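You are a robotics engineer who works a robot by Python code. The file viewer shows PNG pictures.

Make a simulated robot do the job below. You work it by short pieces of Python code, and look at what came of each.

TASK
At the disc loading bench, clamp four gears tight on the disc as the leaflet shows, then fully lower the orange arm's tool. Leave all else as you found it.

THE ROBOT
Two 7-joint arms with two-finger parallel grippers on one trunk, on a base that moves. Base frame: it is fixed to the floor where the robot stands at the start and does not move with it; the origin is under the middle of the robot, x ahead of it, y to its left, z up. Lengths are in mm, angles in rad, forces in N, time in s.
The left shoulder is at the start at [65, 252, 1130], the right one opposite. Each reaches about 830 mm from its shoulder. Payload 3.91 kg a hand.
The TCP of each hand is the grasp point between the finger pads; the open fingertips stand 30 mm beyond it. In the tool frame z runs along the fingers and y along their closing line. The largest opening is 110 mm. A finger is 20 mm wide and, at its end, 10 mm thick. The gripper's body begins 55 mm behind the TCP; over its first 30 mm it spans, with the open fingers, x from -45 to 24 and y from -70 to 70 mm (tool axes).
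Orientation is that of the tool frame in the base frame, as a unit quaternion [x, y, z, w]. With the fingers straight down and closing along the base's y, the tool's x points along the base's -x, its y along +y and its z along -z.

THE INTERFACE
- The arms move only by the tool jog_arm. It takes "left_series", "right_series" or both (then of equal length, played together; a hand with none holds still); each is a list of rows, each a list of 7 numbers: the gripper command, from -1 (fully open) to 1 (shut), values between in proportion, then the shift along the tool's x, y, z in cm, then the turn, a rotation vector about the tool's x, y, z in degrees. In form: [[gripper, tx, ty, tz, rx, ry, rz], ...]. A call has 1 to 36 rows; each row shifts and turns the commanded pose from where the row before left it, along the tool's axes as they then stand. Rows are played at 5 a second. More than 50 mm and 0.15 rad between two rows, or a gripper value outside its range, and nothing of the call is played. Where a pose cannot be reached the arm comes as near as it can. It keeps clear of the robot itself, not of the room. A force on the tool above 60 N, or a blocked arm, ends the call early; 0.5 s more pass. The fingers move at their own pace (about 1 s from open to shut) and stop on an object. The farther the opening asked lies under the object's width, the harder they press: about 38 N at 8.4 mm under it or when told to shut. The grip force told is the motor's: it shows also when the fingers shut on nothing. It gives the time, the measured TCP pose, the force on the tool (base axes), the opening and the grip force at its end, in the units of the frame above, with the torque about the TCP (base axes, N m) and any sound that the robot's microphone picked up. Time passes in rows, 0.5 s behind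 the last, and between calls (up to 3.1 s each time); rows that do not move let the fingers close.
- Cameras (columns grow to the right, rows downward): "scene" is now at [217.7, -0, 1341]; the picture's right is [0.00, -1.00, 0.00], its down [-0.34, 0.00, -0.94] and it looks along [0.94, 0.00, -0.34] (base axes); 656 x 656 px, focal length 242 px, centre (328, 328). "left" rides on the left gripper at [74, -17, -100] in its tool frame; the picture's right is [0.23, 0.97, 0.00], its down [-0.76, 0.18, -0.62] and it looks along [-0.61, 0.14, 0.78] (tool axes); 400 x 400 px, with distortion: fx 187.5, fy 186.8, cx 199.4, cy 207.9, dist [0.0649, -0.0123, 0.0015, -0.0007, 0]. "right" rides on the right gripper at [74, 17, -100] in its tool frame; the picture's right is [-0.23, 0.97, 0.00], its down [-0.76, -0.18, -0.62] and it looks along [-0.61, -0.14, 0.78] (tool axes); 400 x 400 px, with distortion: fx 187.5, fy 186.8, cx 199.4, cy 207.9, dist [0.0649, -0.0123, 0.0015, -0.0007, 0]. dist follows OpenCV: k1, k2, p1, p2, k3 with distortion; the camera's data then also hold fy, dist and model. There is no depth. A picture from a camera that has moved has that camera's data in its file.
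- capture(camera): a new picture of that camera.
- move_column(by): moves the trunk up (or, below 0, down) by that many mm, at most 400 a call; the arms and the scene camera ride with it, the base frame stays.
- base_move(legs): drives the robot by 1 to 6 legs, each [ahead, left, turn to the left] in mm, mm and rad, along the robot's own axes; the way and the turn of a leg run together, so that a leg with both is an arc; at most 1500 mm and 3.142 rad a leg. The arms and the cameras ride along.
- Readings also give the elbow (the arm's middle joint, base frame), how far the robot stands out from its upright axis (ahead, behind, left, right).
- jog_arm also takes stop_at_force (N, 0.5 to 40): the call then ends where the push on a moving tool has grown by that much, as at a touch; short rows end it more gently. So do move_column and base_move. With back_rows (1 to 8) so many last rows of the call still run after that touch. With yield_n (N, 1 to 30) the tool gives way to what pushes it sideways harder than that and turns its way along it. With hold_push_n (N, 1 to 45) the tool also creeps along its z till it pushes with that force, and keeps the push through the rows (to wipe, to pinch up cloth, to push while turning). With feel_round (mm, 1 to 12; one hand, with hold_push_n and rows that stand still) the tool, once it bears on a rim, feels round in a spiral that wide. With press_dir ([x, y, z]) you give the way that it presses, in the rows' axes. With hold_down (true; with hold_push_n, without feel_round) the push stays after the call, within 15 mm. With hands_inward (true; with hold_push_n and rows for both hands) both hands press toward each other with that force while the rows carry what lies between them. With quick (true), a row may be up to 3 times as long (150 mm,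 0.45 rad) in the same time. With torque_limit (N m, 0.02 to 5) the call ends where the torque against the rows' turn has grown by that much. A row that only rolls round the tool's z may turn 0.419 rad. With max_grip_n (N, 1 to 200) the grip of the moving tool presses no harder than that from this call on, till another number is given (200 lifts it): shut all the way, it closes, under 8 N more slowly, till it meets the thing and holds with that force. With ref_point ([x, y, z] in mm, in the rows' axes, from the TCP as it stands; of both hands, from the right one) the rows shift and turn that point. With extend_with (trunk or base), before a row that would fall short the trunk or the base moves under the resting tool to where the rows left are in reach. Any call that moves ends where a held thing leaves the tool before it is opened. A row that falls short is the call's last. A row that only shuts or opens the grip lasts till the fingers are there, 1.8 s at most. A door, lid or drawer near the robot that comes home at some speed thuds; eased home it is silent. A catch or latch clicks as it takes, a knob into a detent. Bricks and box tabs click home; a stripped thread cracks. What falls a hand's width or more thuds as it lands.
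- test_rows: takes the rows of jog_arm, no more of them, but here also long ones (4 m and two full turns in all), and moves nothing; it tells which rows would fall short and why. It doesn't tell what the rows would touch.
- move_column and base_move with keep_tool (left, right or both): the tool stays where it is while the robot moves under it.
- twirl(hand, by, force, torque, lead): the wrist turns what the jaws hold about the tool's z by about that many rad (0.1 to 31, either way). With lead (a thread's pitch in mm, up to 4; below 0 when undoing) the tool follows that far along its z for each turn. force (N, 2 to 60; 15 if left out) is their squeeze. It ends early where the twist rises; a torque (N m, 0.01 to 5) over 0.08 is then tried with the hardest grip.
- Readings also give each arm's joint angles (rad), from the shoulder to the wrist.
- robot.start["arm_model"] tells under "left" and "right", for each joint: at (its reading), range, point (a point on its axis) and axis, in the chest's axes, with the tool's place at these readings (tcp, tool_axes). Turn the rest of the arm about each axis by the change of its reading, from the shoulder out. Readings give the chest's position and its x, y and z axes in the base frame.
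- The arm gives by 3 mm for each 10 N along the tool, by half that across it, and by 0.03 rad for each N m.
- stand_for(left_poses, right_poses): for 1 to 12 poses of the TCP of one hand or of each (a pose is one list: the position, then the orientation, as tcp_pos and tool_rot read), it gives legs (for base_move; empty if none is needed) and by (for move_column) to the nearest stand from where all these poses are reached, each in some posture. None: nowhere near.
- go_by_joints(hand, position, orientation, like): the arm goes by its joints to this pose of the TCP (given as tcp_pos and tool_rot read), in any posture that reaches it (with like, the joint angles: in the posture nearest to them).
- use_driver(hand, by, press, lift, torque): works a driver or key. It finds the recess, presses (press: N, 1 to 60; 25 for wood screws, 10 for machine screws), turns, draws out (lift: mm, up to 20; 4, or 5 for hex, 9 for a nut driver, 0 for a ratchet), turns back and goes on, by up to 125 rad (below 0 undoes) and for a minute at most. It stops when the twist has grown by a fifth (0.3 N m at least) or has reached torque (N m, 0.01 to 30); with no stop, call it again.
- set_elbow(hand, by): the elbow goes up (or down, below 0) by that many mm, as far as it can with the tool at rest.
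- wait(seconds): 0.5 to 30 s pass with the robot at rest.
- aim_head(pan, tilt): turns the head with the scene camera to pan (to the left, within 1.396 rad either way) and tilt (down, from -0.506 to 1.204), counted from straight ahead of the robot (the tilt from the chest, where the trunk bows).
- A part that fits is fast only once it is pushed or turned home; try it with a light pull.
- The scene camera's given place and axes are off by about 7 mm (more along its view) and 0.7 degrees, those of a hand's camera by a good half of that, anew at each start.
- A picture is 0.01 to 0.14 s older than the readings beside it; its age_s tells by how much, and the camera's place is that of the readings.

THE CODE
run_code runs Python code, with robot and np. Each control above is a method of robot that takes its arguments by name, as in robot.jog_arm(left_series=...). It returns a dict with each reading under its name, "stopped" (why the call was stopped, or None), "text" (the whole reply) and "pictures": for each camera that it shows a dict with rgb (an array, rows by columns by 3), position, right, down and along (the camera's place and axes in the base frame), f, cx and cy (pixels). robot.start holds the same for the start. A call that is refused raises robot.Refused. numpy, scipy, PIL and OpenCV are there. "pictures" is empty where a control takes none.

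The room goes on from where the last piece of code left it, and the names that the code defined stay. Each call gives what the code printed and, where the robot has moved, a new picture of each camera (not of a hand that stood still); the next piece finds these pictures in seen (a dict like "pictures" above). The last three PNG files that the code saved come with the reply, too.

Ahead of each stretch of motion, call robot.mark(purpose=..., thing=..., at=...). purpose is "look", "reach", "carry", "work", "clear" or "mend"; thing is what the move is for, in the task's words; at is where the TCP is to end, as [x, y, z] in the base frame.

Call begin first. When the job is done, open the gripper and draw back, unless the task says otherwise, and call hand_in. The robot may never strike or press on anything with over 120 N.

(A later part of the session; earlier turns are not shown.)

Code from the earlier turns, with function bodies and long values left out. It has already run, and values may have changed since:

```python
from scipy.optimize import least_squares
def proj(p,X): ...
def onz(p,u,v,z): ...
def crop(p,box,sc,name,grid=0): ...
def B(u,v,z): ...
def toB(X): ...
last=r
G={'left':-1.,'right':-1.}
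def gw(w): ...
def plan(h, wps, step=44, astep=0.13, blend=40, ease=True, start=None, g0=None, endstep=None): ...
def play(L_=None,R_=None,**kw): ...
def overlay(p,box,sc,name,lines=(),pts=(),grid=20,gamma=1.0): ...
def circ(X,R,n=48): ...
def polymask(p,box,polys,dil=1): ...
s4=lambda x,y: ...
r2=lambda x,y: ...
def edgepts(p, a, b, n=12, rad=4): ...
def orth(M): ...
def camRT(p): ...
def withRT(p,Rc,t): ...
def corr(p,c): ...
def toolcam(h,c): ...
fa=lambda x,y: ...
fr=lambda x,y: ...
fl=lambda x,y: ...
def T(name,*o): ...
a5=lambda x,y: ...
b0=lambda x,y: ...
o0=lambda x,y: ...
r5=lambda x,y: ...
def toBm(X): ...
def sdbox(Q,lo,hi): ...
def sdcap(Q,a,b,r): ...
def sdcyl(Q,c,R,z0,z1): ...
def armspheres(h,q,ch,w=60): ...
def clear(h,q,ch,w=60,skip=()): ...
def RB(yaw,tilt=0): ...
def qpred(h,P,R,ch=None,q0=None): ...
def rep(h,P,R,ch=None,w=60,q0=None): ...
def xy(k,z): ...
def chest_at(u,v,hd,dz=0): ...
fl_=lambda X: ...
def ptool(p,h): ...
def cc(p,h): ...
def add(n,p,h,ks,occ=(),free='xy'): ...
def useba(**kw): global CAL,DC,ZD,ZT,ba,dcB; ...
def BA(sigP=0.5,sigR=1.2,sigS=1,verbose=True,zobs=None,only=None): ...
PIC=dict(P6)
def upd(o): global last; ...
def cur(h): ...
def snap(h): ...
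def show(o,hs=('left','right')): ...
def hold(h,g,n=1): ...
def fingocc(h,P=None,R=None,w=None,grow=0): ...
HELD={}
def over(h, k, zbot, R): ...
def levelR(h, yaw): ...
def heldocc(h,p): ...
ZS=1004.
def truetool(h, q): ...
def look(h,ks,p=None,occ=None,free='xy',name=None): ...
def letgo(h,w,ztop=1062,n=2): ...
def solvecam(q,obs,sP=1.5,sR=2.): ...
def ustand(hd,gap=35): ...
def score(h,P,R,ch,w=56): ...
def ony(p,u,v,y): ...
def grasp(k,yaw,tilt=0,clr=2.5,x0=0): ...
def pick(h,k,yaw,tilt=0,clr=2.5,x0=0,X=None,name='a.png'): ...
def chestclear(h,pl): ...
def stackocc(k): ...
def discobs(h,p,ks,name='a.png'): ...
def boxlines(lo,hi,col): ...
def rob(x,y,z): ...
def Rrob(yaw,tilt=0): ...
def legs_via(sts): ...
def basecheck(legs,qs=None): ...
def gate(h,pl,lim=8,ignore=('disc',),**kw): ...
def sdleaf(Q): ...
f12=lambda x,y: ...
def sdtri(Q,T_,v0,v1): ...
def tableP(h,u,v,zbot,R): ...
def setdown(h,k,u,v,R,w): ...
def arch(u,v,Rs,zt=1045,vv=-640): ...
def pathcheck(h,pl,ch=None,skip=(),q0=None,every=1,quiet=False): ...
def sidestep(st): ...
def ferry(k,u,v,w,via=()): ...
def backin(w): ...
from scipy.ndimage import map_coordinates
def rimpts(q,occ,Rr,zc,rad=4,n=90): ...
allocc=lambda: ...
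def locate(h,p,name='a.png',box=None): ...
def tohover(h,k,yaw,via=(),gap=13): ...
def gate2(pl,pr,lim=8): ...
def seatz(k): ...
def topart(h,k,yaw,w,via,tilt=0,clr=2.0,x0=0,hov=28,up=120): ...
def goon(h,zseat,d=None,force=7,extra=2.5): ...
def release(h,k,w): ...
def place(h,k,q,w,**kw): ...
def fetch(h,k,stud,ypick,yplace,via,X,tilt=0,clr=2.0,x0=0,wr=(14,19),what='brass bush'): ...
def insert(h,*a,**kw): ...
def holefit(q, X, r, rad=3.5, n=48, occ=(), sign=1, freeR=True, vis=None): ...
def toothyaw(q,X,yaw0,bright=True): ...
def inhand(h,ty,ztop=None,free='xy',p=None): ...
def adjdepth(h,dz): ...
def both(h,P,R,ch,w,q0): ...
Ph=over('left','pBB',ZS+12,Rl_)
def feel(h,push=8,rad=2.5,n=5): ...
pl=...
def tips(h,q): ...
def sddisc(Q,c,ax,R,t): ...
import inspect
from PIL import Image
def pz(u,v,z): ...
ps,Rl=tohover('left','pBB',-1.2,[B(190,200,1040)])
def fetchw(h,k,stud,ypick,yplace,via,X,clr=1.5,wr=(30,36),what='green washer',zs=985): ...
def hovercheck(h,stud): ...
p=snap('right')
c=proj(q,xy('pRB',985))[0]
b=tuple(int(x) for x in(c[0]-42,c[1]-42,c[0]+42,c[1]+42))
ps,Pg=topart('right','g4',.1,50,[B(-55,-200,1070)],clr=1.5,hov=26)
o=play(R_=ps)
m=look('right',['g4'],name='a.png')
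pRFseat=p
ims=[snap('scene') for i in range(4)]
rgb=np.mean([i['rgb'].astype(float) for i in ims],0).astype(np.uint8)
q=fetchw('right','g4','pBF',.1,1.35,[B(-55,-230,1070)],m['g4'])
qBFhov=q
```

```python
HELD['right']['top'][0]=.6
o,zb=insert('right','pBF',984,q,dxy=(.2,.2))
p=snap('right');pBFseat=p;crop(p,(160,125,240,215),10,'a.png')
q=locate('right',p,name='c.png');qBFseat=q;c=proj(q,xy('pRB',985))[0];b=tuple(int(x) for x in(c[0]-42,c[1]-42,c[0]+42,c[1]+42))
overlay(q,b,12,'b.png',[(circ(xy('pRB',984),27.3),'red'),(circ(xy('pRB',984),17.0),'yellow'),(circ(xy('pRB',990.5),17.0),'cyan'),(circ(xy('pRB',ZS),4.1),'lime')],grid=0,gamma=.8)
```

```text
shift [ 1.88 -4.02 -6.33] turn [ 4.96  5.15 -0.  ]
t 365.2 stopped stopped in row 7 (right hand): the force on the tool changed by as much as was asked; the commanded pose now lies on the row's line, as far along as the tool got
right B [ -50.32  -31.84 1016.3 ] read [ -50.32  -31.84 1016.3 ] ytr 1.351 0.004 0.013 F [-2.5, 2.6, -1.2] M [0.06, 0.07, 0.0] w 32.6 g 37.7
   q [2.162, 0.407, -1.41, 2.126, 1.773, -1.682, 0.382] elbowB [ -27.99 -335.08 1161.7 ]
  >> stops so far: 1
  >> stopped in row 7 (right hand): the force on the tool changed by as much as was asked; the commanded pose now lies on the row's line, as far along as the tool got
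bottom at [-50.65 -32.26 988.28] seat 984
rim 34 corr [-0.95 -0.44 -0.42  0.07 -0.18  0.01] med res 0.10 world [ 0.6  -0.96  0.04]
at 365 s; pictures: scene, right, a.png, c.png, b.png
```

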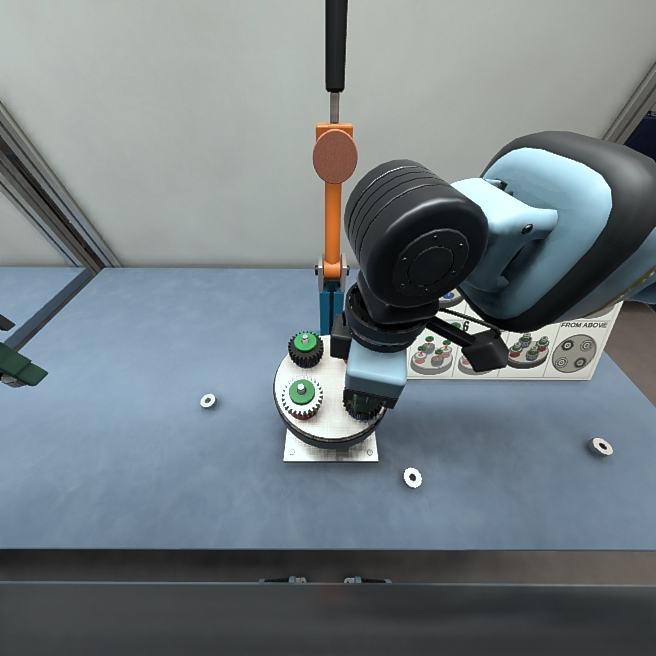

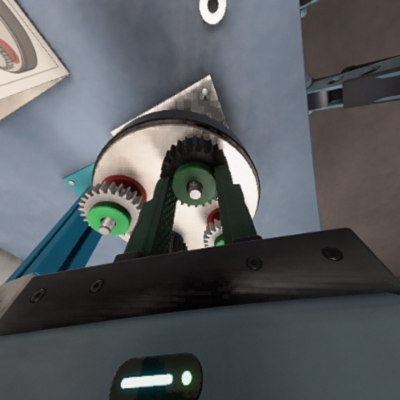

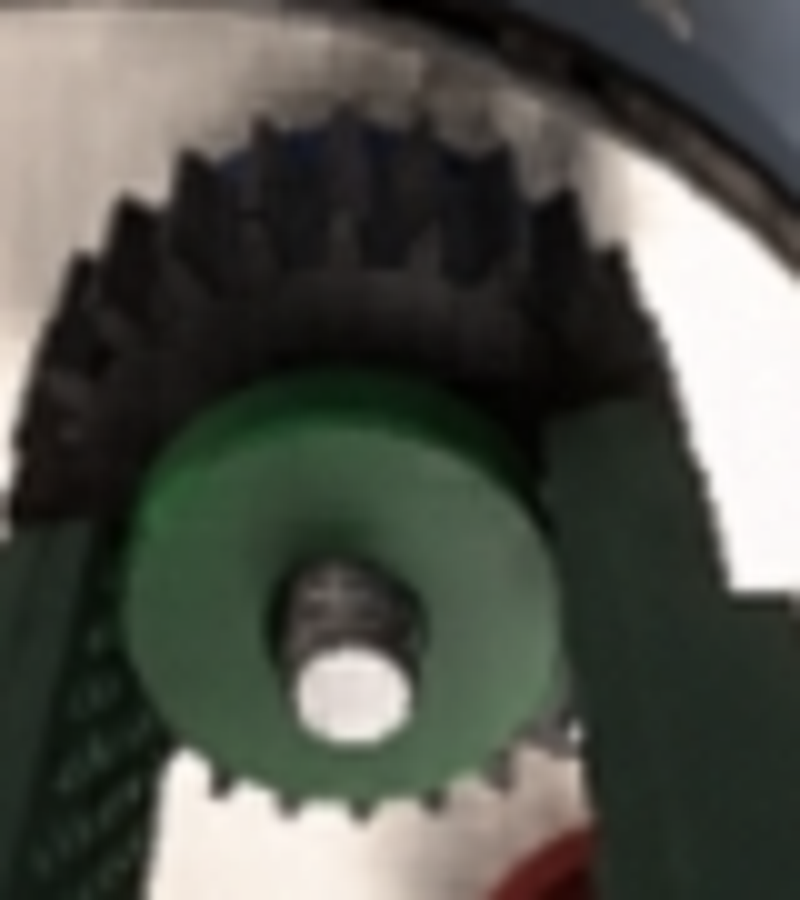

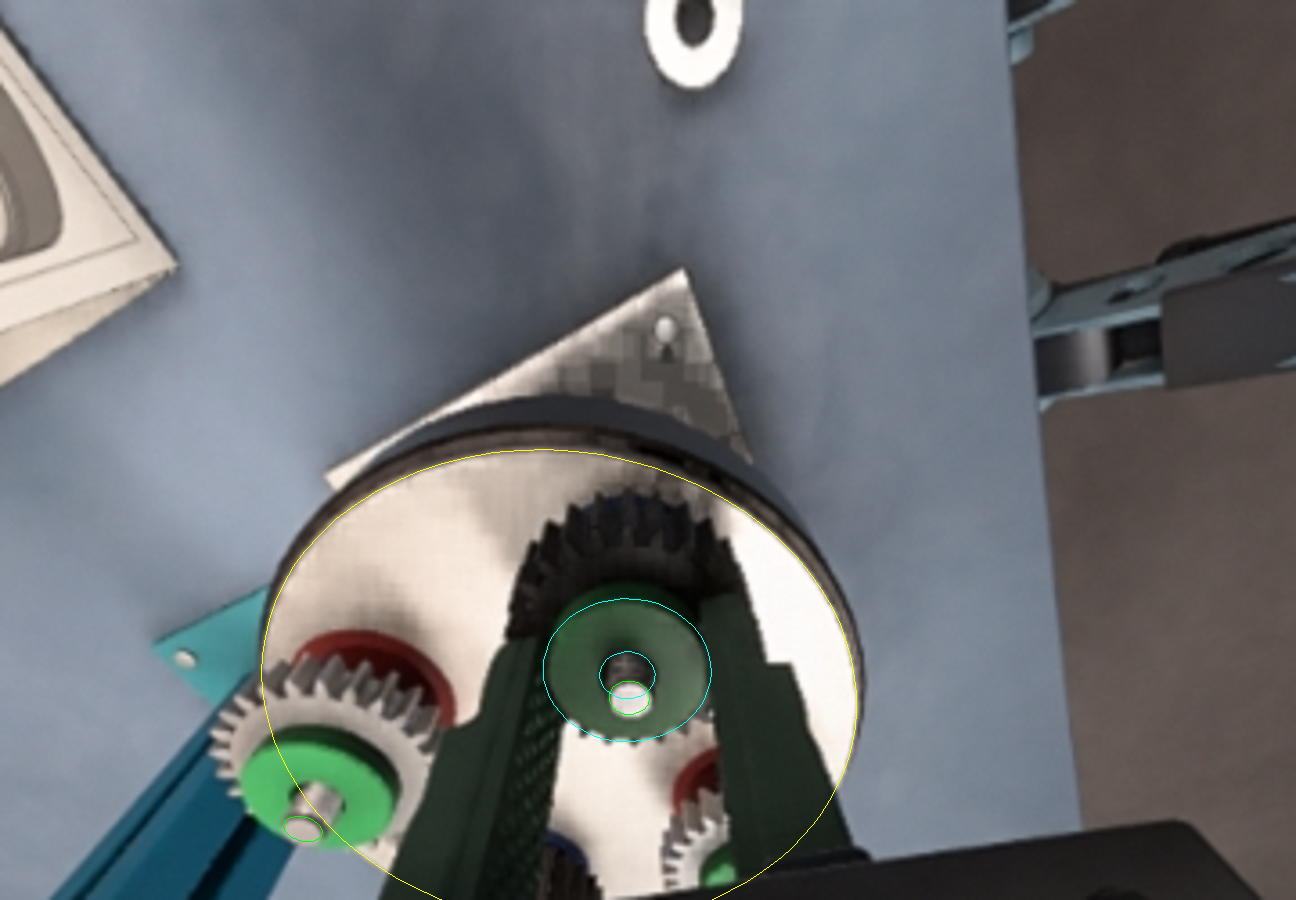

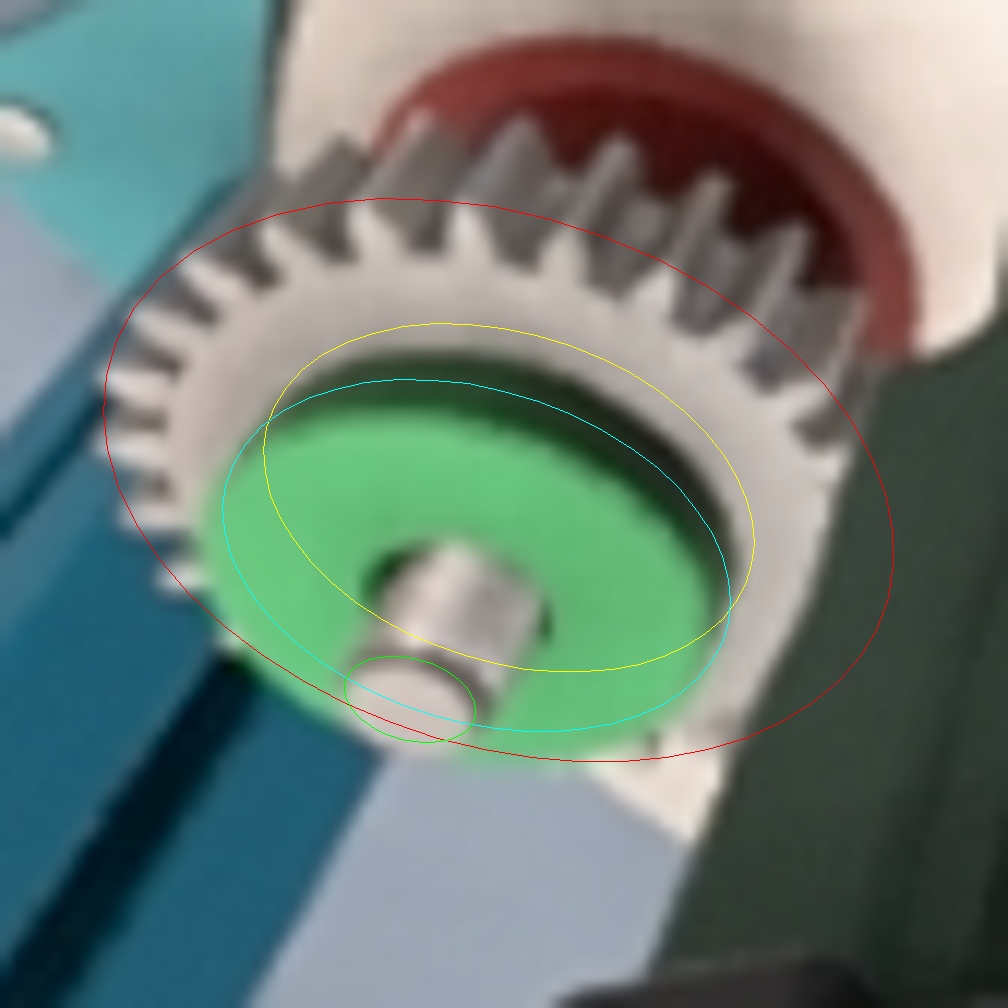

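```python
robot.mark(purpose='work',thing='press the green washer home',at=fl_(cur('right')[0]-[0,0,3]))
o,zb=feel('right',push=8,rad=2,n=5)
p=snap('right');crop(p,(160,125,240,215),10,'a.png')
```

```text
t 382.1 stopped None
right B [ -50.72  -30.46 1014.8 ] read [ -50.72  -30.46 1014.8 ] ytr 1.387 -0.015 -0.013 F [7.4, 7.2, 6.5] M [0.24, -0.09, -0.04] w 32.6 g 37.5
   q [2.147, 0.387, -1.396, 2.136, 1.751, -1.719, 0.374] elbowB [ -22.18 -330.09 1158.  ]
  >> the right tool went since the first touch: [-1.3, 0.6, 0.1]
  >> stops so far: 1
bottom at [-50.42 -31.56 986.8 ]
at 382 s; pictures: scene, a.png
```

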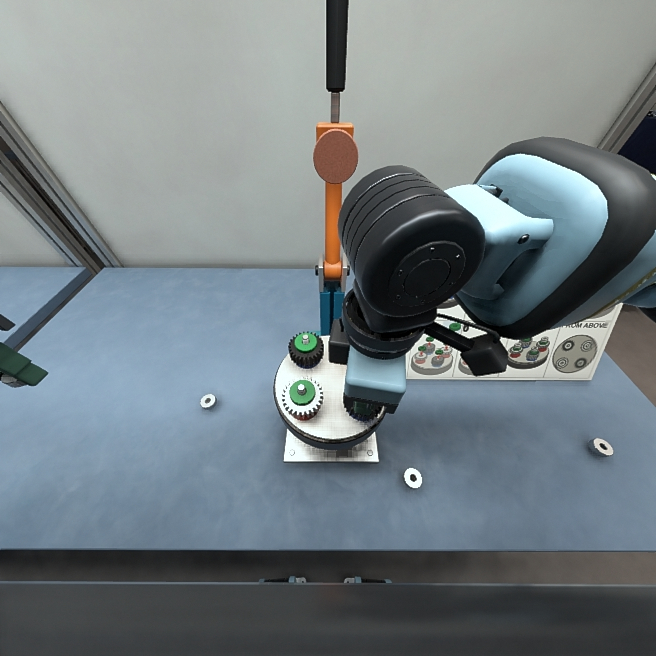

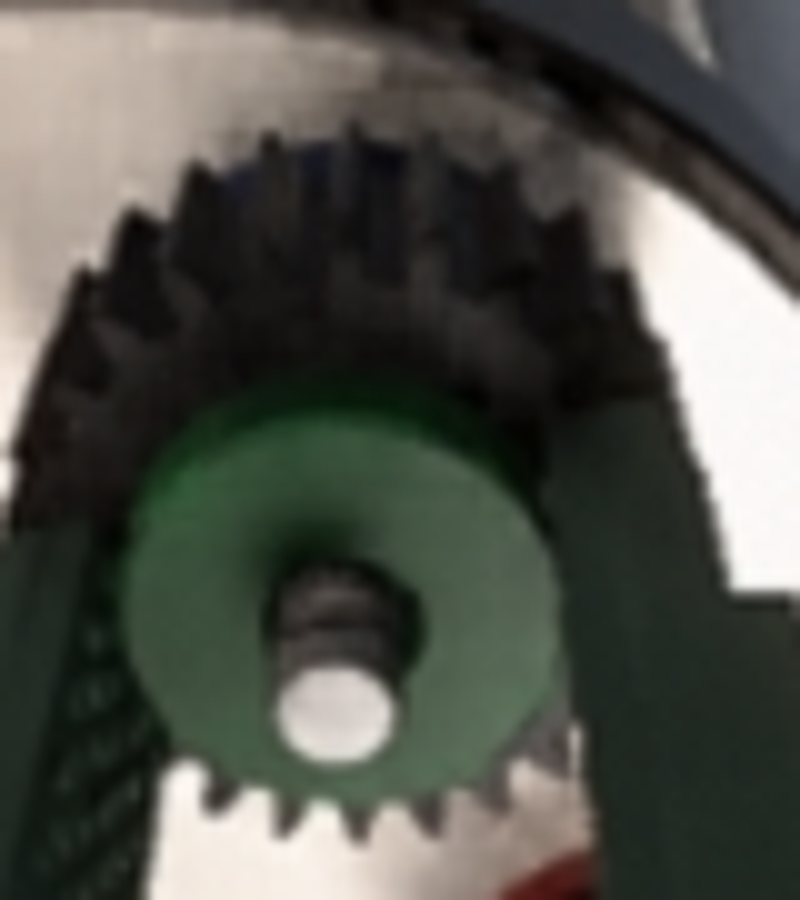

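```python
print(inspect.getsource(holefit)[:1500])
def ringpts(q,X,r,chan,rad=2.5,n=48,sign=-1,occ=None):
    # subpixel edge points (pixels) near the projected circle; chan: function rgb->scalar, sign: -1 falls outward
    g=chan(q['rgb'].astype(float));C=proj(q,circ(X,r,n+1))[:-1];c0=proj(q,X)[0];out=[]
    m=polymask(q,(0,0,400,400),occ,dil=2) if occ else None
    for i,c in enumerate(C):
        t=C[(i+1)%len(C)]-C[i-1];nn=np.array([t[1],-t[0]]);nn/=np.linalg.norm(nn);nn*=np.sign(nn@(c-c0))
        if c.min()<4 or c.max()>395 or (m is not None and m[int(c[1]),int(c[0])]): continue
        ss=np.arange(-rad,rad+.01,.25);P_=c+ss[:,None]*nn;v=map_coordinates(g,[P_[:,1],P_[:,0]],order=3);d=np.gradient(v)*sign;j=np.argmax(d)
        if j<2 or j>len(ss)-3 or d[j]<1.5: continue
        w=np.maximum(d-d[j]*.5,0)*(np.abs(ss-ss[j])<=1.25);out.append(c+nn*(w@ss)/w.sum())
    return np.array(out)
grn=lambda a:a[...,1]-.5*(a[...,0]+a[...,2])
def fitring(q,pts,z,r=None):
    Pn=np.array([onz(q,*a,z) for a in pts])[:,:2];c=Pn.mean(0)
    o=least_squares(lambda x:np.r_[np.linalg.norm(Pn-x[:2],axis=1)-x[2],0 if r is None else 100*(x[2]-r)],[c[0],c[1],np.linalg.norm(Pn-c,axis=1).mean()],loss='soft_l1',f_scale=.2);return np.r_[o.x[:2],z],o.x[2],np.median(np.abs(o.fun))
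views=[(locate('right',pRFseat,name='c.png')),qBFseat,qBFhov]
rays=[];ims=[]
for q in views:
    pts=ringpts(q,xy('pRB',993.5),16.9,grn,rad=3);Xw,r,e=fitring(q,pts,993.5);pts=ringpts(q,Xw,r,grn,rad=2);Xw,r,e=fitring(q,pts,993.5)
    c=proj(q,Xw)[0];b=tuple(int(x) for x in(c[0]-32,c[1]-32,c[0]+32,c[1]+32))
    overlay(q,b,8,'c.png',[(circ(Xw,r),'yellow'),(circ(Xw,6.3),'cyan'),(circ(xy('pRB',1004.8),4.1),'lime')],grid=0);ims.append(Image.open('c.png').copy())
    print('washer',toB(Xw),r,e,len(pts),'cam',toB(q['position']));rays.append((q['position'],Xw-q['position']))
W=Image.new('RGB',(1536,512));[W.paste(im,(512*i,0)) for i,im in enumerate(ims)];W.save('a.png')
A=sum(np.eye(3)-np.outer(d,d)/(d@d) for o_,d in rays);b_=sum((np.eye(3)-np.outer(d,d)/(d@d))@o_ for o_,d in rays);print('tri',toB(np.linalg.solve(A,b_)))
```

```text
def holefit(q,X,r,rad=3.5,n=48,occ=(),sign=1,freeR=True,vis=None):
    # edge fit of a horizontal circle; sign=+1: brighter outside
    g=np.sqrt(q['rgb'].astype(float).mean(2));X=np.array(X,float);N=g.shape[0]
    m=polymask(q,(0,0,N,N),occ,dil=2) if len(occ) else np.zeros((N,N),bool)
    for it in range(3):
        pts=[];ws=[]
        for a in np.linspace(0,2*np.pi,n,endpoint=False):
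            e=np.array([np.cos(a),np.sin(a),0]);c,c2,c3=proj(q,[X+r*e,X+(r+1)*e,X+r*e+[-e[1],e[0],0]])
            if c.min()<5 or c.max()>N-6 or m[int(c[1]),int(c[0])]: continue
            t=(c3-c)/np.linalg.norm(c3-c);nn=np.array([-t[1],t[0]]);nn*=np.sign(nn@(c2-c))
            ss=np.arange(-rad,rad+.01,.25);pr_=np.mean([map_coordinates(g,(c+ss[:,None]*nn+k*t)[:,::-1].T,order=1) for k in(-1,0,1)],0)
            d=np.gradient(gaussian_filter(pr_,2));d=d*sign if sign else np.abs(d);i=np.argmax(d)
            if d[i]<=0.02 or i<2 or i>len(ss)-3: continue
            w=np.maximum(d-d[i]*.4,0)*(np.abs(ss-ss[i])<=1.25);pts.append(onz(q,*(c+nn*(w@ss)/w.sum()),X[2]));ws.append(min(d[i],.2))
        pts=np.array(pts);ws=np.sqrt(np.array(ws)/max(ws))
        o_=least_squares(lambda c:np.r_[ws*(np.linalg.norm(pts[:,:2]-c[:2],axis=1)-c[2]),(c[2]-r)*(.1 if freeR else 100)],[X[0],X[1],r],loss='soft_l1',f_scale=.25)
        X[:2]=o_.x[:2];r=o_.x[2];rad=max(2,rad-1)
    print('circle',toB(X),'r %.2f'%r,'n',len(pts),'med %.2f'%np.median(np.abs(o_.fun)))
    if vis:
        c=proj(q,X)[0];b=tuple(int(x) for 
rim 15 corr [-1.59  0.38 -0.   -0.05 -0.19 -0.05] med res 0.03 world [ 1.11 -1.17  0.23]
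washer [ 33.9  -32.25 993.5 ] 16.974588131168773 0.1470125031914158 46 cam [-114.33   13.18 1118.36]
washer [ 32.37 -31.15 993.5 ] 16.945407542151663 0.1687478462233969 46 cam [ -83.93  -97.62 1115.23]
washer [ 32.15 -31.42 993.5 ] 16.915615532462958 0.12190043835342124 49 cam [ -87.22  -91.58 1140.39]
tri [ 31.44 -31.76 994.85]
at 382 s; pictures: c.png, a.png
```

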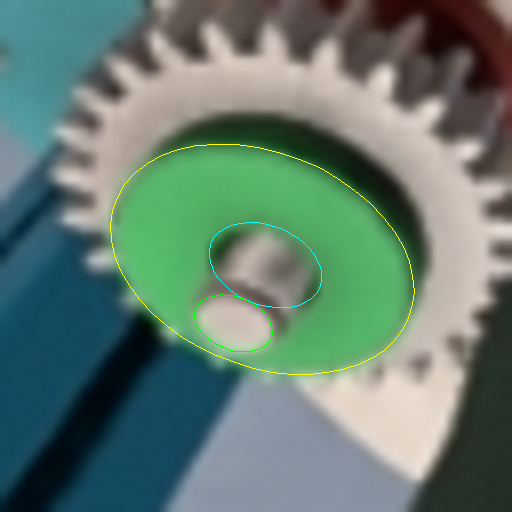

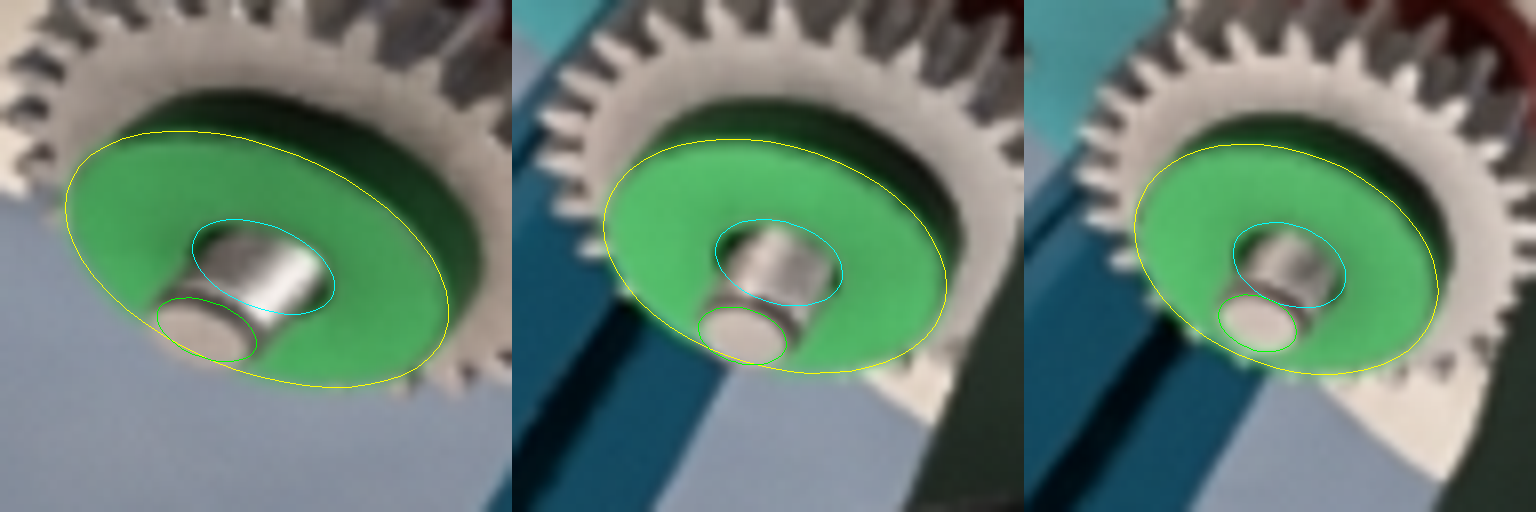

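```python
lum=lambda a:a.mean(2)
def stackm(q,k,tipsign=-1,zt=1004.8,zw=993.0,occ=None):
    pts=ringpts(q,xy(k,zt),4.1,lum,rad=2,n=24,sign=tipsign);Xt,rt,e1=fitring(q,pts,zt)
    pts=ringpts(q,Xt,rt,lum,rad=1.5,n=24,sign=tipsign);Xt,rt,e1=fitring(q,pts,zt)
    pts=ringpts(q,np.r_[Xt[:2],zw],16.9,grn,rad=2.5,occ=occ);Xw,r,e=fitring(q,pts,zw,16.95);pts=ringpts(q,Xw,r,grn,rad=1.75,occ=occ);Xw,r,e=fitring(q,pts,zw,16.95)
    d=(Xw-q['position']);t=np.linalg.norm(d[:2])/-d[2];a=d[:2]/np.linalg.norm(d[:2]);off=(Xw-Xt)[:2]
    print(k,'tip',toB(Xt),'r %.2f'%rt,'washer',toB(Xw),'n',len(pts),'e %.2f'%e,'away %.2f side %.2f tan %.2f -> below tip if centred %.2f'%(off@a,a[0]*off[1]-a[1]*off[0],t,zt-zw-off@a/t))
    c=proj(q,Xw)[0];b=tuple(int(x) for x in(c[0]-26,c[1]-26,c[0]+26,c[1]+26))
    overlay(q,b,10,'c.png',[(circ(Xw,r),'yellow'),(circ(Xw,6.3),'cyan'),(circ(Xt,rt),'red')],grid=0,gamma=.7);return Image.open('c.png').copy()
qnow=locate('right',p,name='c.png')
ims=[stackm(qnow,'pBF'),stackm(qBFseat,'pBF'),stackm(views[0],'pRF')]
W=Image.new('RGB',(1560,520));[W.paste(im,(520*i,0)) for i,im in enumerate(ims)];W.save('a.png')
print(qnow['rgb'].shape)
```

```text
rim 31 corr [-0.8   0.24  0.34 -0.14 -0.1   0.02] med res 0.07 world [ 0.89  0.04 -0.11]
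pBF tip [ -49.92  -30.47 1004.8 ] r 4.03 washer [-50.14 -30.69 993.  ] n 20 e 0.18 away -0.30 side 0.10 tan 0.61 -> below tip if centred 12.29
pBF tip [ -50.17  -30.48 1004.8 ] r 4.01 washer [-49.34 -28.89 993.  ] n 17 e 0.08 away 1.80 side -0.03 tan 0.63 -> below tip if centred 8.95
pRF tip [ -49.13   51.1  1004.8 ] r 4.02 washer [-49.15  50.65 993.  ] n 23 e 0.11 away -0.24 side -0.37 tan 0.60 -> below tip if centred 12.19
(400, 400, 3)
at 382 s; pictures: c.png, a.png
```

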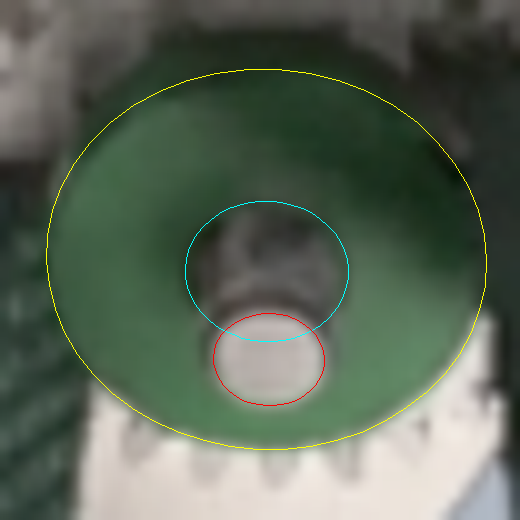

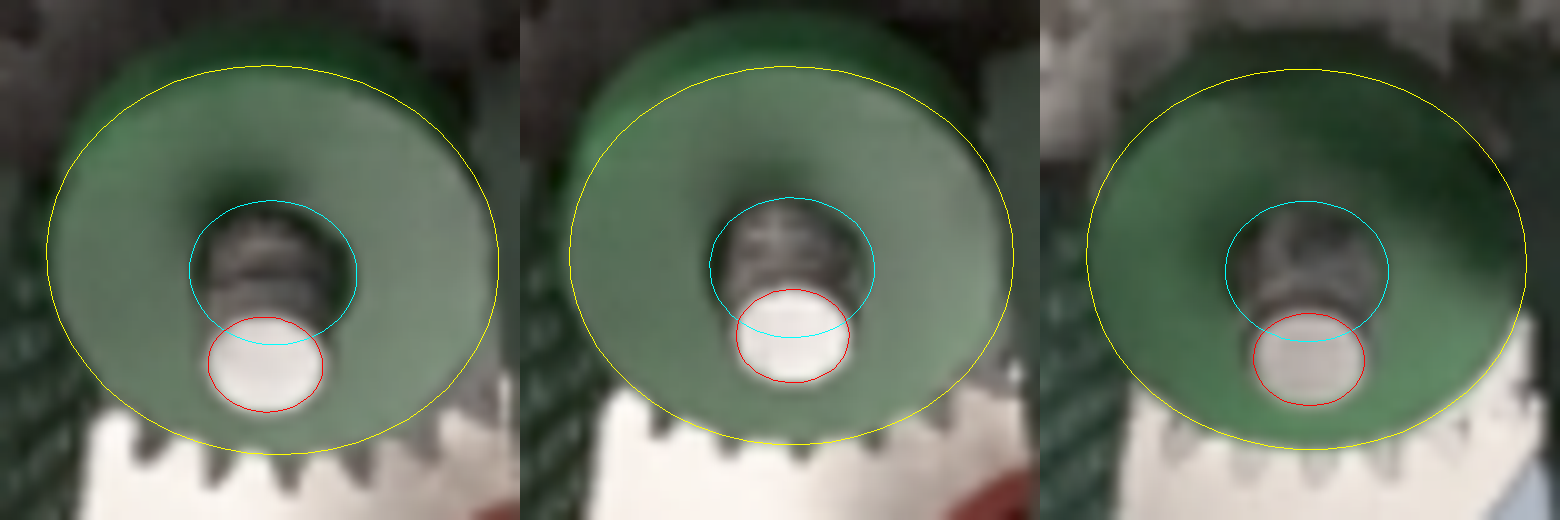

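```python
red=lambda a:a[...,0]
def rel(qs,k,zt=1004.8,zw=993.0):
    A=[];b_=[];ims=[]
    for q in qs:
        pts=ringpts(q,xy(k,zt),4.1,red,rad=2,n=24);Xt,rt,e1=fitring(q,pts,zt,4.02)
        pts=ringpts(q,Xt,rt,red,rad=1.5,n=24);Xt,rt,e1=fitring(q,pts,zt,4.02)
        pts=ringpts(q,np.r_[Xt[:2],zw],16.9,grn,rad=3);Xw,r,e=fitring(q,pts,zw);pts=ringpts(q,Xw,r,grn,rad=1.75);Xw,r,e=fitring(q,pts,zw)
        d=(Xw-q['position']);s=d[:2]/-d[2];off=(Xw-Xt)[:2];print('off',np.round(off,2),'s',np.round(s,2),'r %.2f e %.2f %.2f'%(r,e1,e))
        A+=[[1,0,s[0]],[0,1,s[1]]];b_+=list(off)
        c=proj(q,Xw)[0];b=tuple(int(x) for x in(c[0]-26,c[1]-26,c[0]+26,c[1]+26))
        overlay(q,b,8,'c.png',[(circ(Xw,r),'yellow'),(circ(Xw,6.1),'cyan'),(circ(Xt,rt),'red')],grid=0,gamma=.9);ims.append(Image.open('c.png').copy())
    x,res,*_=np.linalg.lstsq(np.array(A),np.array(b_),rcond=None);print('lateral',x[:2],'below tip',zt-zw-x[2],'res',res)
    W=Image.new('RGB',(416*len(ims),416));[W.paste(im,(416*i,0)) for i,im in enumerate(ims)];W.save('a.png')
rel(views+[qnow],'pRB')
```

```text
off [ 1.36 -0.38] s [ 1.23 -0.18] r 17.04 e 0.08 0.15
off [1.   0.31] s [0.86 0.68] r 17.01 e 0.13 0.16
off [ 0.86 -0.07] s [0.74 0.53] r 16.97 e 0.10 0.12
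off [1.01 0.16] s [0.88 0.68] r 16.94 e 0.09 0.12
lateral [ 0.37 -0.31] below tip 11.051556815890116 res [0.05]
at 382 s; pictures: c.png, a.png
```

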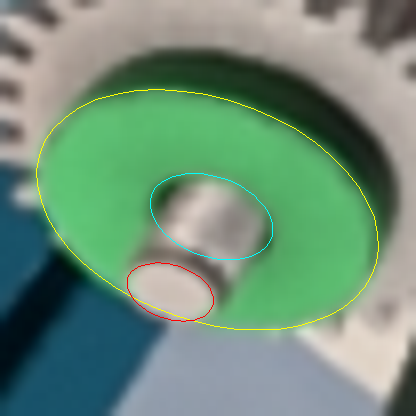

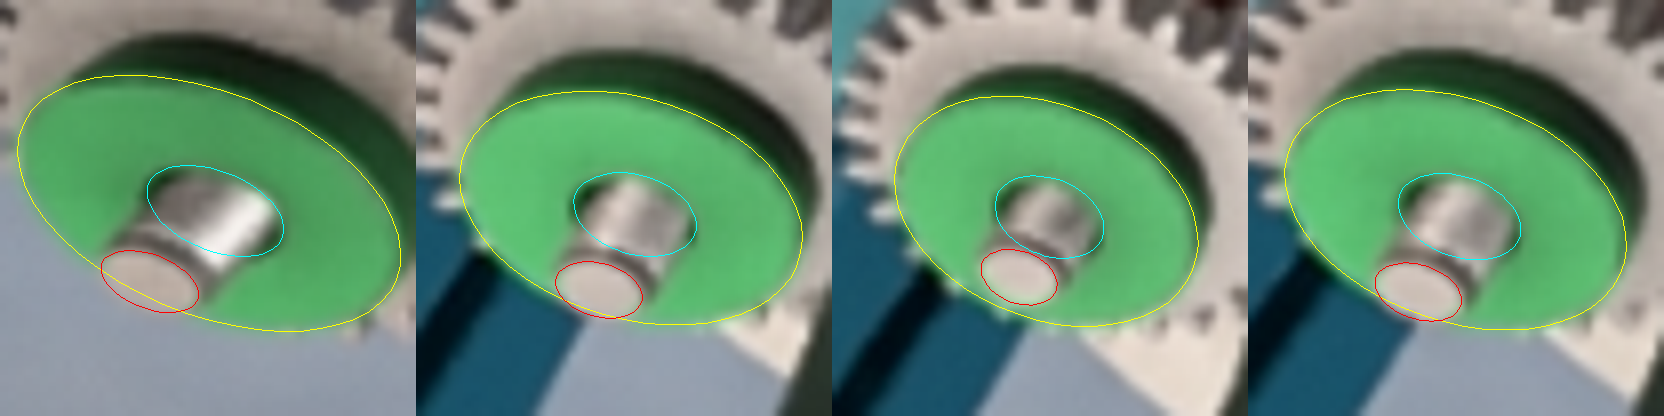

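```python
release('right','pBF',46);show(last,['right'])
pl_=snap('left');old=dict(HELD['left']);inhand('left','nut',p=pl_).save('b.png');print(old['top'],HELD['left'])
P,R=cur('right');Pg,Rg=grasp('nutR',.9,0,3.5,0)
pr=plan('right',[(np.r_[P[:2],1068],),(B(-35,-215,1060),Rg,gw(46)),(B(-70,-195,900),),(Pg+[0,0,26],)],blend=45)
gate('right',pr);chestclear('right',pr)
Rl=levelR('left',.2);Ph=over('left','pBB',ZS+13,Rl)
pl=plan('left',[(B(15,170,1080),Rl),(Ph+[0,0,22],),(Ph,)],blend=45,step=34)
pl=[(*cur('left'),G['left'])]*3+pl
gate('left',pl);chestclear('left',pl)
gate2(pl,pr)
```

```text
t 383.5 stopped None
right B [ -51.5   -30.17 1015.83] read [ -50.87  -30.14 1015.1 ] ytr 1.386 -0.016 -0.013 F [-0.4, 0.3, -0.1] M [0.02, 0.01, 0.04] w 46.6 g 0.1
   q [2.147, 0.387, -1.396, 2.136, 1.745, -1.717, 0.374] elbowB [ -22.18 -330.09 1158.  ]
  >> stops so far: 1
left nut top in tool [-0.43  0.2  18.53] [14.4   5.75 14.5  14.05]
[ 0.78  0.52 18.53] {'ty': 'nut', 'top': array([-0.43,  0.2 , 18.53]), 'axis': array([ 0., -0.,  1.]), 'h': 14.5}
right rows 14 ikerr 0.0 marg 0.00 {'disc': (-1, 'fing', (-51, -30, 1034))}
Traceback (most recent call last):
  File "code142", line 6, in <module>
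    gate('right',pr);chestclear('right',pr)
    ~~~~^^^^^^^^^^^^
  File "code52", line 5, in gate
    if bad or 'every row' not in t: raise RuntimeError(str(bad)+t)
                                    ^^^^^^^^^^^^^^^^^^^^^^^^^^^^^^
RuntimeError: {}right hand would fall short: row 14 (row 14: joint 4 at its end (1 is at the shoulder); short by 9.0 mm and 0.0 rad; the last pose is in reach with the trunk moved by 50.0 mm; with extend_with the robot looks for a place from which the rows are in reach)
at 384 s; pictures: scene, right, b.png
```

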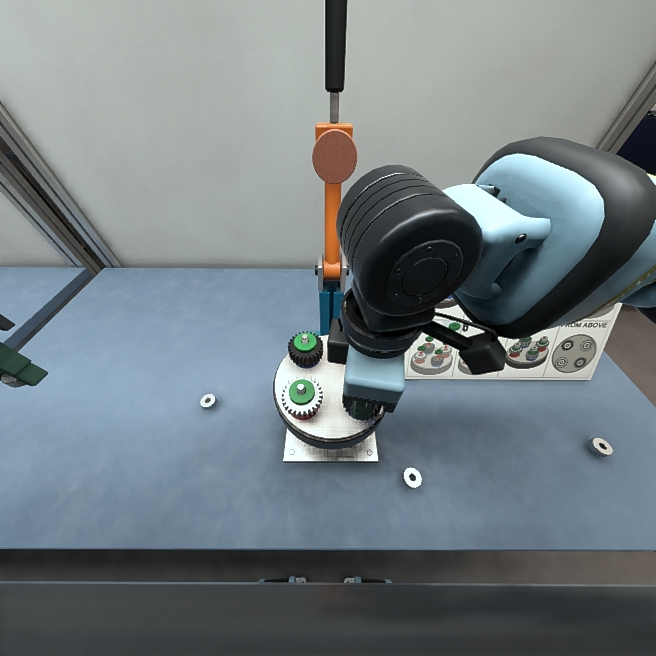

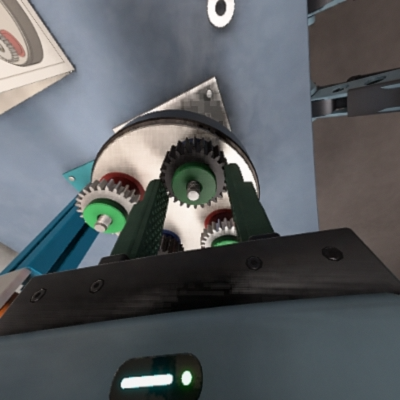

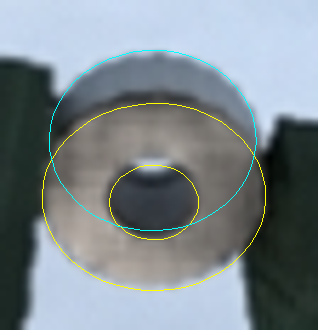

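```python
robot.mark(purpose='clear',thing='green washer',at=fl_(cur('right')[0]+[0,0,60]))
o=upd(robot.move_column(by=60));show(o);print([l for l in o['text'].split('\n') if l.startswith(('chest','trunk','stands','robot'))])
```

```text
t 384.9 stopped None
left B [ -39.88  403.29 1097.4 ] read [ -39.88  403.29 1097.4 ] ytr -0.158 0.002 -0.002 F [-0.5, 1.0, -0.6] M [-0.01, 0.01, 0.02] w 28.8 g 37.8
   q [1.569, 1.339, -0.84, 2.155, 1.716, -1.929, 0.661] elbowB [-259.    588.92 1177.  ]
right B [ -54.28  -31.95 1072.3 ] read [ -54.28  -31.95 1072.3 ] ytr 1.373 -0.030 -0.008 F [0.2, 0.1, -0.2] M [-0.01, -0.05, -0.01] w 46.6 g 0.1
   q [1.838, 0.354, -1.251, 2.089, 1.639, -1.895, 0.354] elbowB [ -39.17 -322.06 1175.8 ]
  >> stops so far: 1
['trunk travel left (down, up): [-450.0, 65.0]', 'robot x, y, heading: [234.9, -317.5, 0.145]', 'stands out: [430.0, 280.0, 645.0, 406.0]', 'chest position: [263.2, -316.6, 1198.3]', 'chest axes: [[0.9262, 0.134, -0.3524], [-0.1433, 0.9897, -0.0001], [0.3487, 0.0506, 0.9359]]']
at 385 s; pictures: scene, right, left
```

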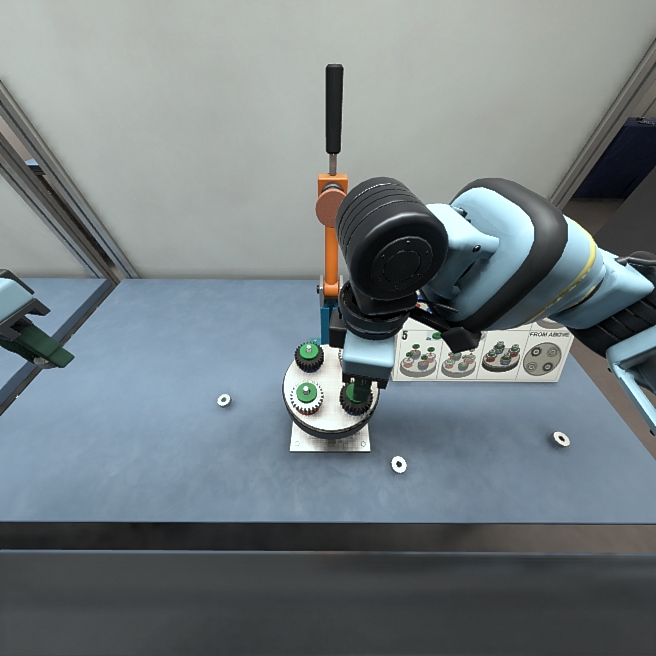

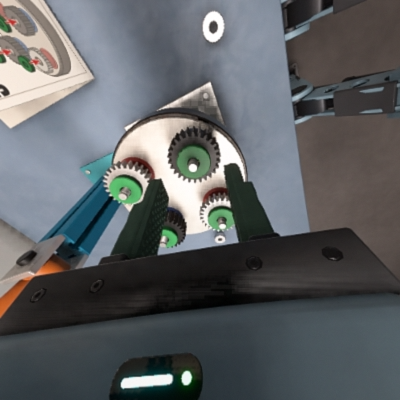

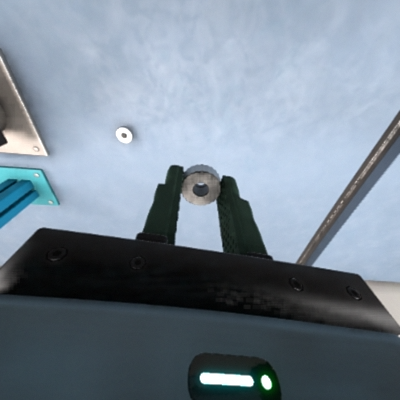

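```python
HELD['left']['top'][:2]=[.3,.1]
P,R=cur('right');Pg,Rg=grasp('nutR',.9,0,3.5,0)
pr=plan('right',[(B(-65,-175,1065),Rg,gw(46)),(B(-105,-160,930),),(Pg+[0,0,26],)],blend=50)
gate('right',pr);chestclear('right',pr)
gate('right',pr+[(Pg,Rg,gw(46))])
Rl=levelR('left',.2);Ph=over('left','pBB',ZS+13,Rl)
pl=plan('left',[(B(20,130,1085),Rl),(Ph+[0,0,18],),(Ph,)],blend=45,step=34)
pl=[(*cur('left'),G['left'])]*2+pl
gate('left',pl);chestclear('left',pl)
gate2(pl,pr)
```

```text
right rows 11 ikerr 0.0 marg 0.07 {'disc': (34, 'hand', (-118, -126, 861))}
chest clearance 49
right rows 12 ikerr 0.0 marg 0.07 {'disc': (34, 'hand', (-118, -126, 861))}
left rows 16 ikerr 0.0 marg 0.02 {'disc': (14, 'fing', (32, 50, 1050)), 'orange': (39, 'hand', (31, 54, 1067)), 'column': (62, 'hand', (32, 50, 1050))}
chest clearance 76
left rows 16 ikerr 0.0 marg 0.02 {'disc': (14, 'fing', (32, 50, 1050)), 'orange': (39, 'hand', (31, 54, 1067)), 'column': (62, 'hand', (32, 50, 1050))}
right rows 11 ikerr 0.0 marg 0.07 {'disc': (34, 'hand', (-118, -126, 861))}
min hand distance 299 every row is in reach
at 385 s; pictures: scene
```

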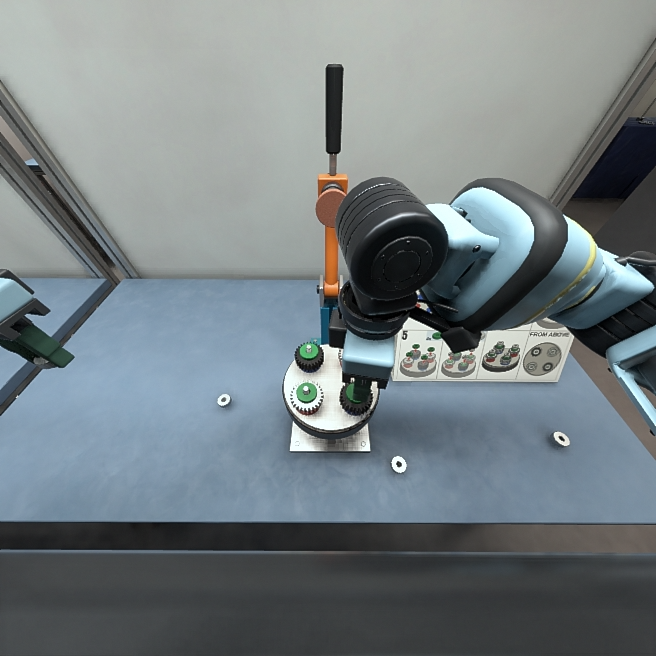

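```python
robot.mark(purpose='carry',thing='knurled nut to its stud (the right hand reaches for the next nut)',at=fl_(over('left','pBB',ZS-2,Rl)))
o=play(L_=pl,R_=pr);show(o)
m=look('right',['nutR'],name='c.png')
q=hovercheck('left','pBB');qL=q
```

```text
t 388.5 stopped None
left B [  32.92   48.53 1050.  ] read [  32.92   48.53 1050.  ] ytr 0.196 0.005 0.003 F [0.6, 0.3, -0.5] M [0.02, 0.0, 0.03] w 28.8 g 37.5
   q [1.915, 0.314, -1.414, 1.768, 1.583, -1.728, 1.656] elbowB [ -33.48  346.6  1194.  ]
right B [-118.15 -127.98  862.1 ] read [-118.15 -127.98  862.1 ] ytr 0.900 -0.000 -0.004 F [0.4, -0.3, -1.2] M [0.02, -0.05, 0.01] w 46.6 g 0.1
   q [1.511, 0.738, -1.688, 2.363, 1.068, -1.522, 0.75] elbowB [-117.78 -436.7  1083.4 ]
  >> stops so far: 1
right nutR B [-119.91 -125.43  816.71] moved [-1.51  0.71  0.  ] [14.4   5.75 14.5   8.99]
rim 22 corr [-0.1  -1.65 -1.17  0.44  0.02  0.06] med res 0.11 world [-1.79 -0.93 -0.13]
circle [  31.85  -31.83 1004.  ] r 4.10 n 32 med 0.06
   tip pRB off [ 0.18 -0.54  0.  ]
circle [ -50.23   51.12 1004.  ] r 4.11 n 32 med 0.03
   tip pRF off [-0.72  0.35  0.  ]
at 388 s; pictures: scene, right, left, c.png, a.png, b.png
```

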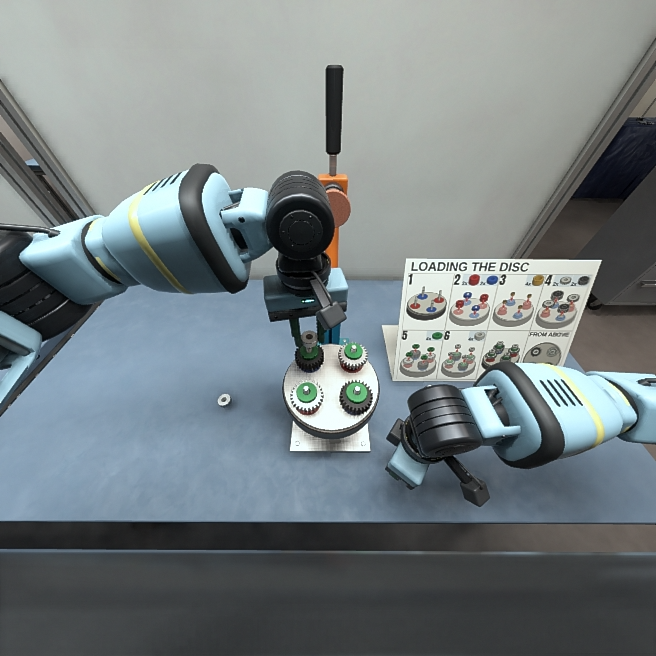

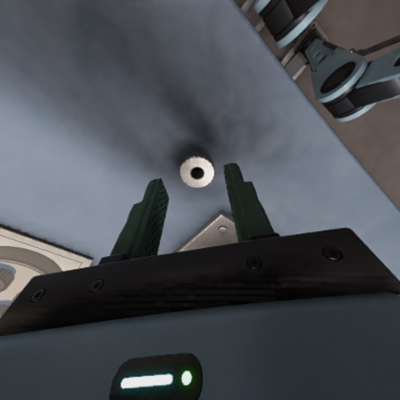

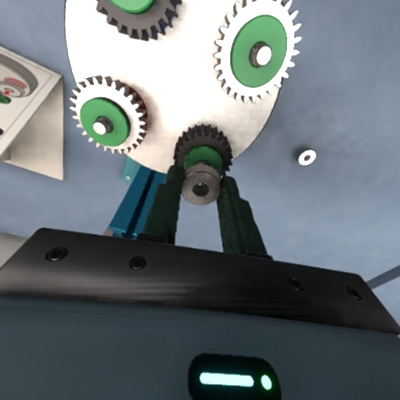

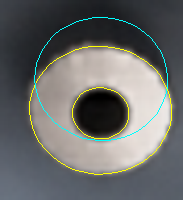

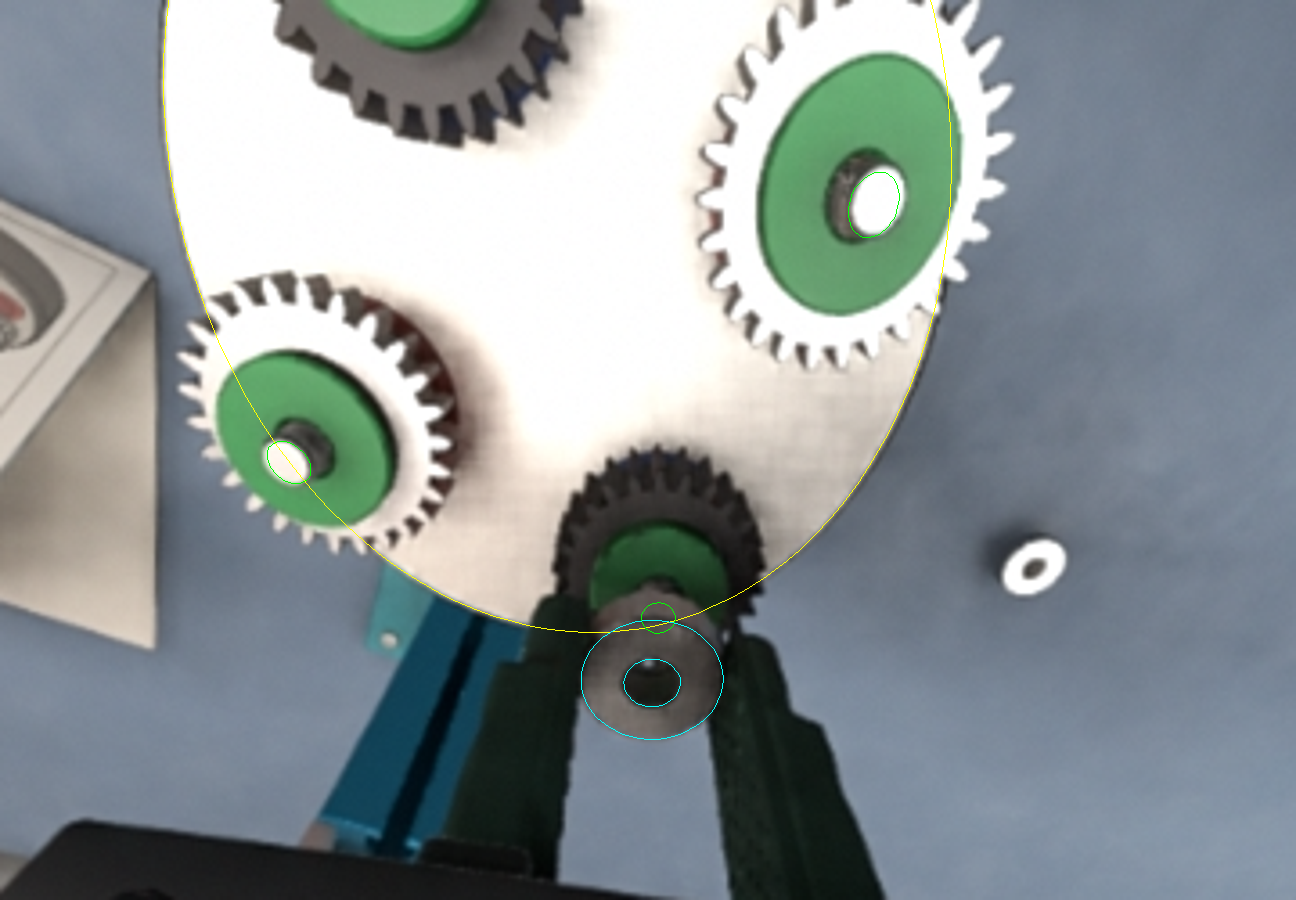

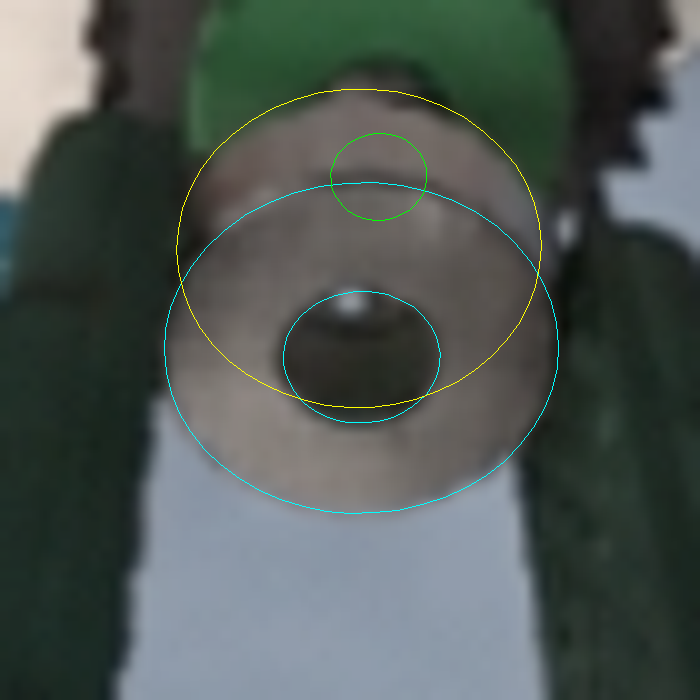

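```python
rel(views+[qnow,qL],'pRB')
o,zb=insert('left','pBB',ZS-8,qL,force=5,dxy=(-.2,-.1))
p=snap('left');crop(p,(160,125,240,225),10,'b.png')
```

```text
off [ 1.36 -0.38] s [ 1.23 -0.18] r 17.04 e 0.08 0.15
off [1.   0.31] s [0.86 0.68] r 17.01 e 0.13 0.16
off [ 0.86 -0.07] s [0.74 0.53] r 16.97 e 0.10 0.12
off [1.01 0.16] s [0.88 0.68] r 16.94 e 0.09 0.12
off [ 0.6  -0.27] s [ 0.48 -0.23] r 16.97 e 0.06 0.10
lateral [ 0.39 -0.25] below tip 11.11185992188426 res [0.1]
shift [ -0.41   1.93 -10.49] turn [-3.32  2.63 -0.  ]
t 390.0 stopped stopped in row 4 (left hand): the force on the tool changed by as much as was asked; the commanded pose now lies on the row's line, as far along as the tool got
left B [  32.77   50.87 1033.7 ] read [  32.77   50.87 1033.7 ] ytr 0.198 0.009 0.003 F [0.7, 0.4, 0.5] M [-0.03, -0.01, 0.01] w 28.8 g 37.6
   q [1.908, 0.326, -1.445, 1.782, 1.567, -1.695, 1.658] elbowB [ -32.17  349.94 1186.8 ]
  >> stops so far: 1
  >> stopped in row 4 (left hand): the force on the tool changed by as much as was asked; the commanded pose now lies on the row's line, as far along as the tool got
bottom at [  32.68   51.02 1000.67] seat 996.0
at 390 s; pictures: scene, left, c.png, b.png
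```

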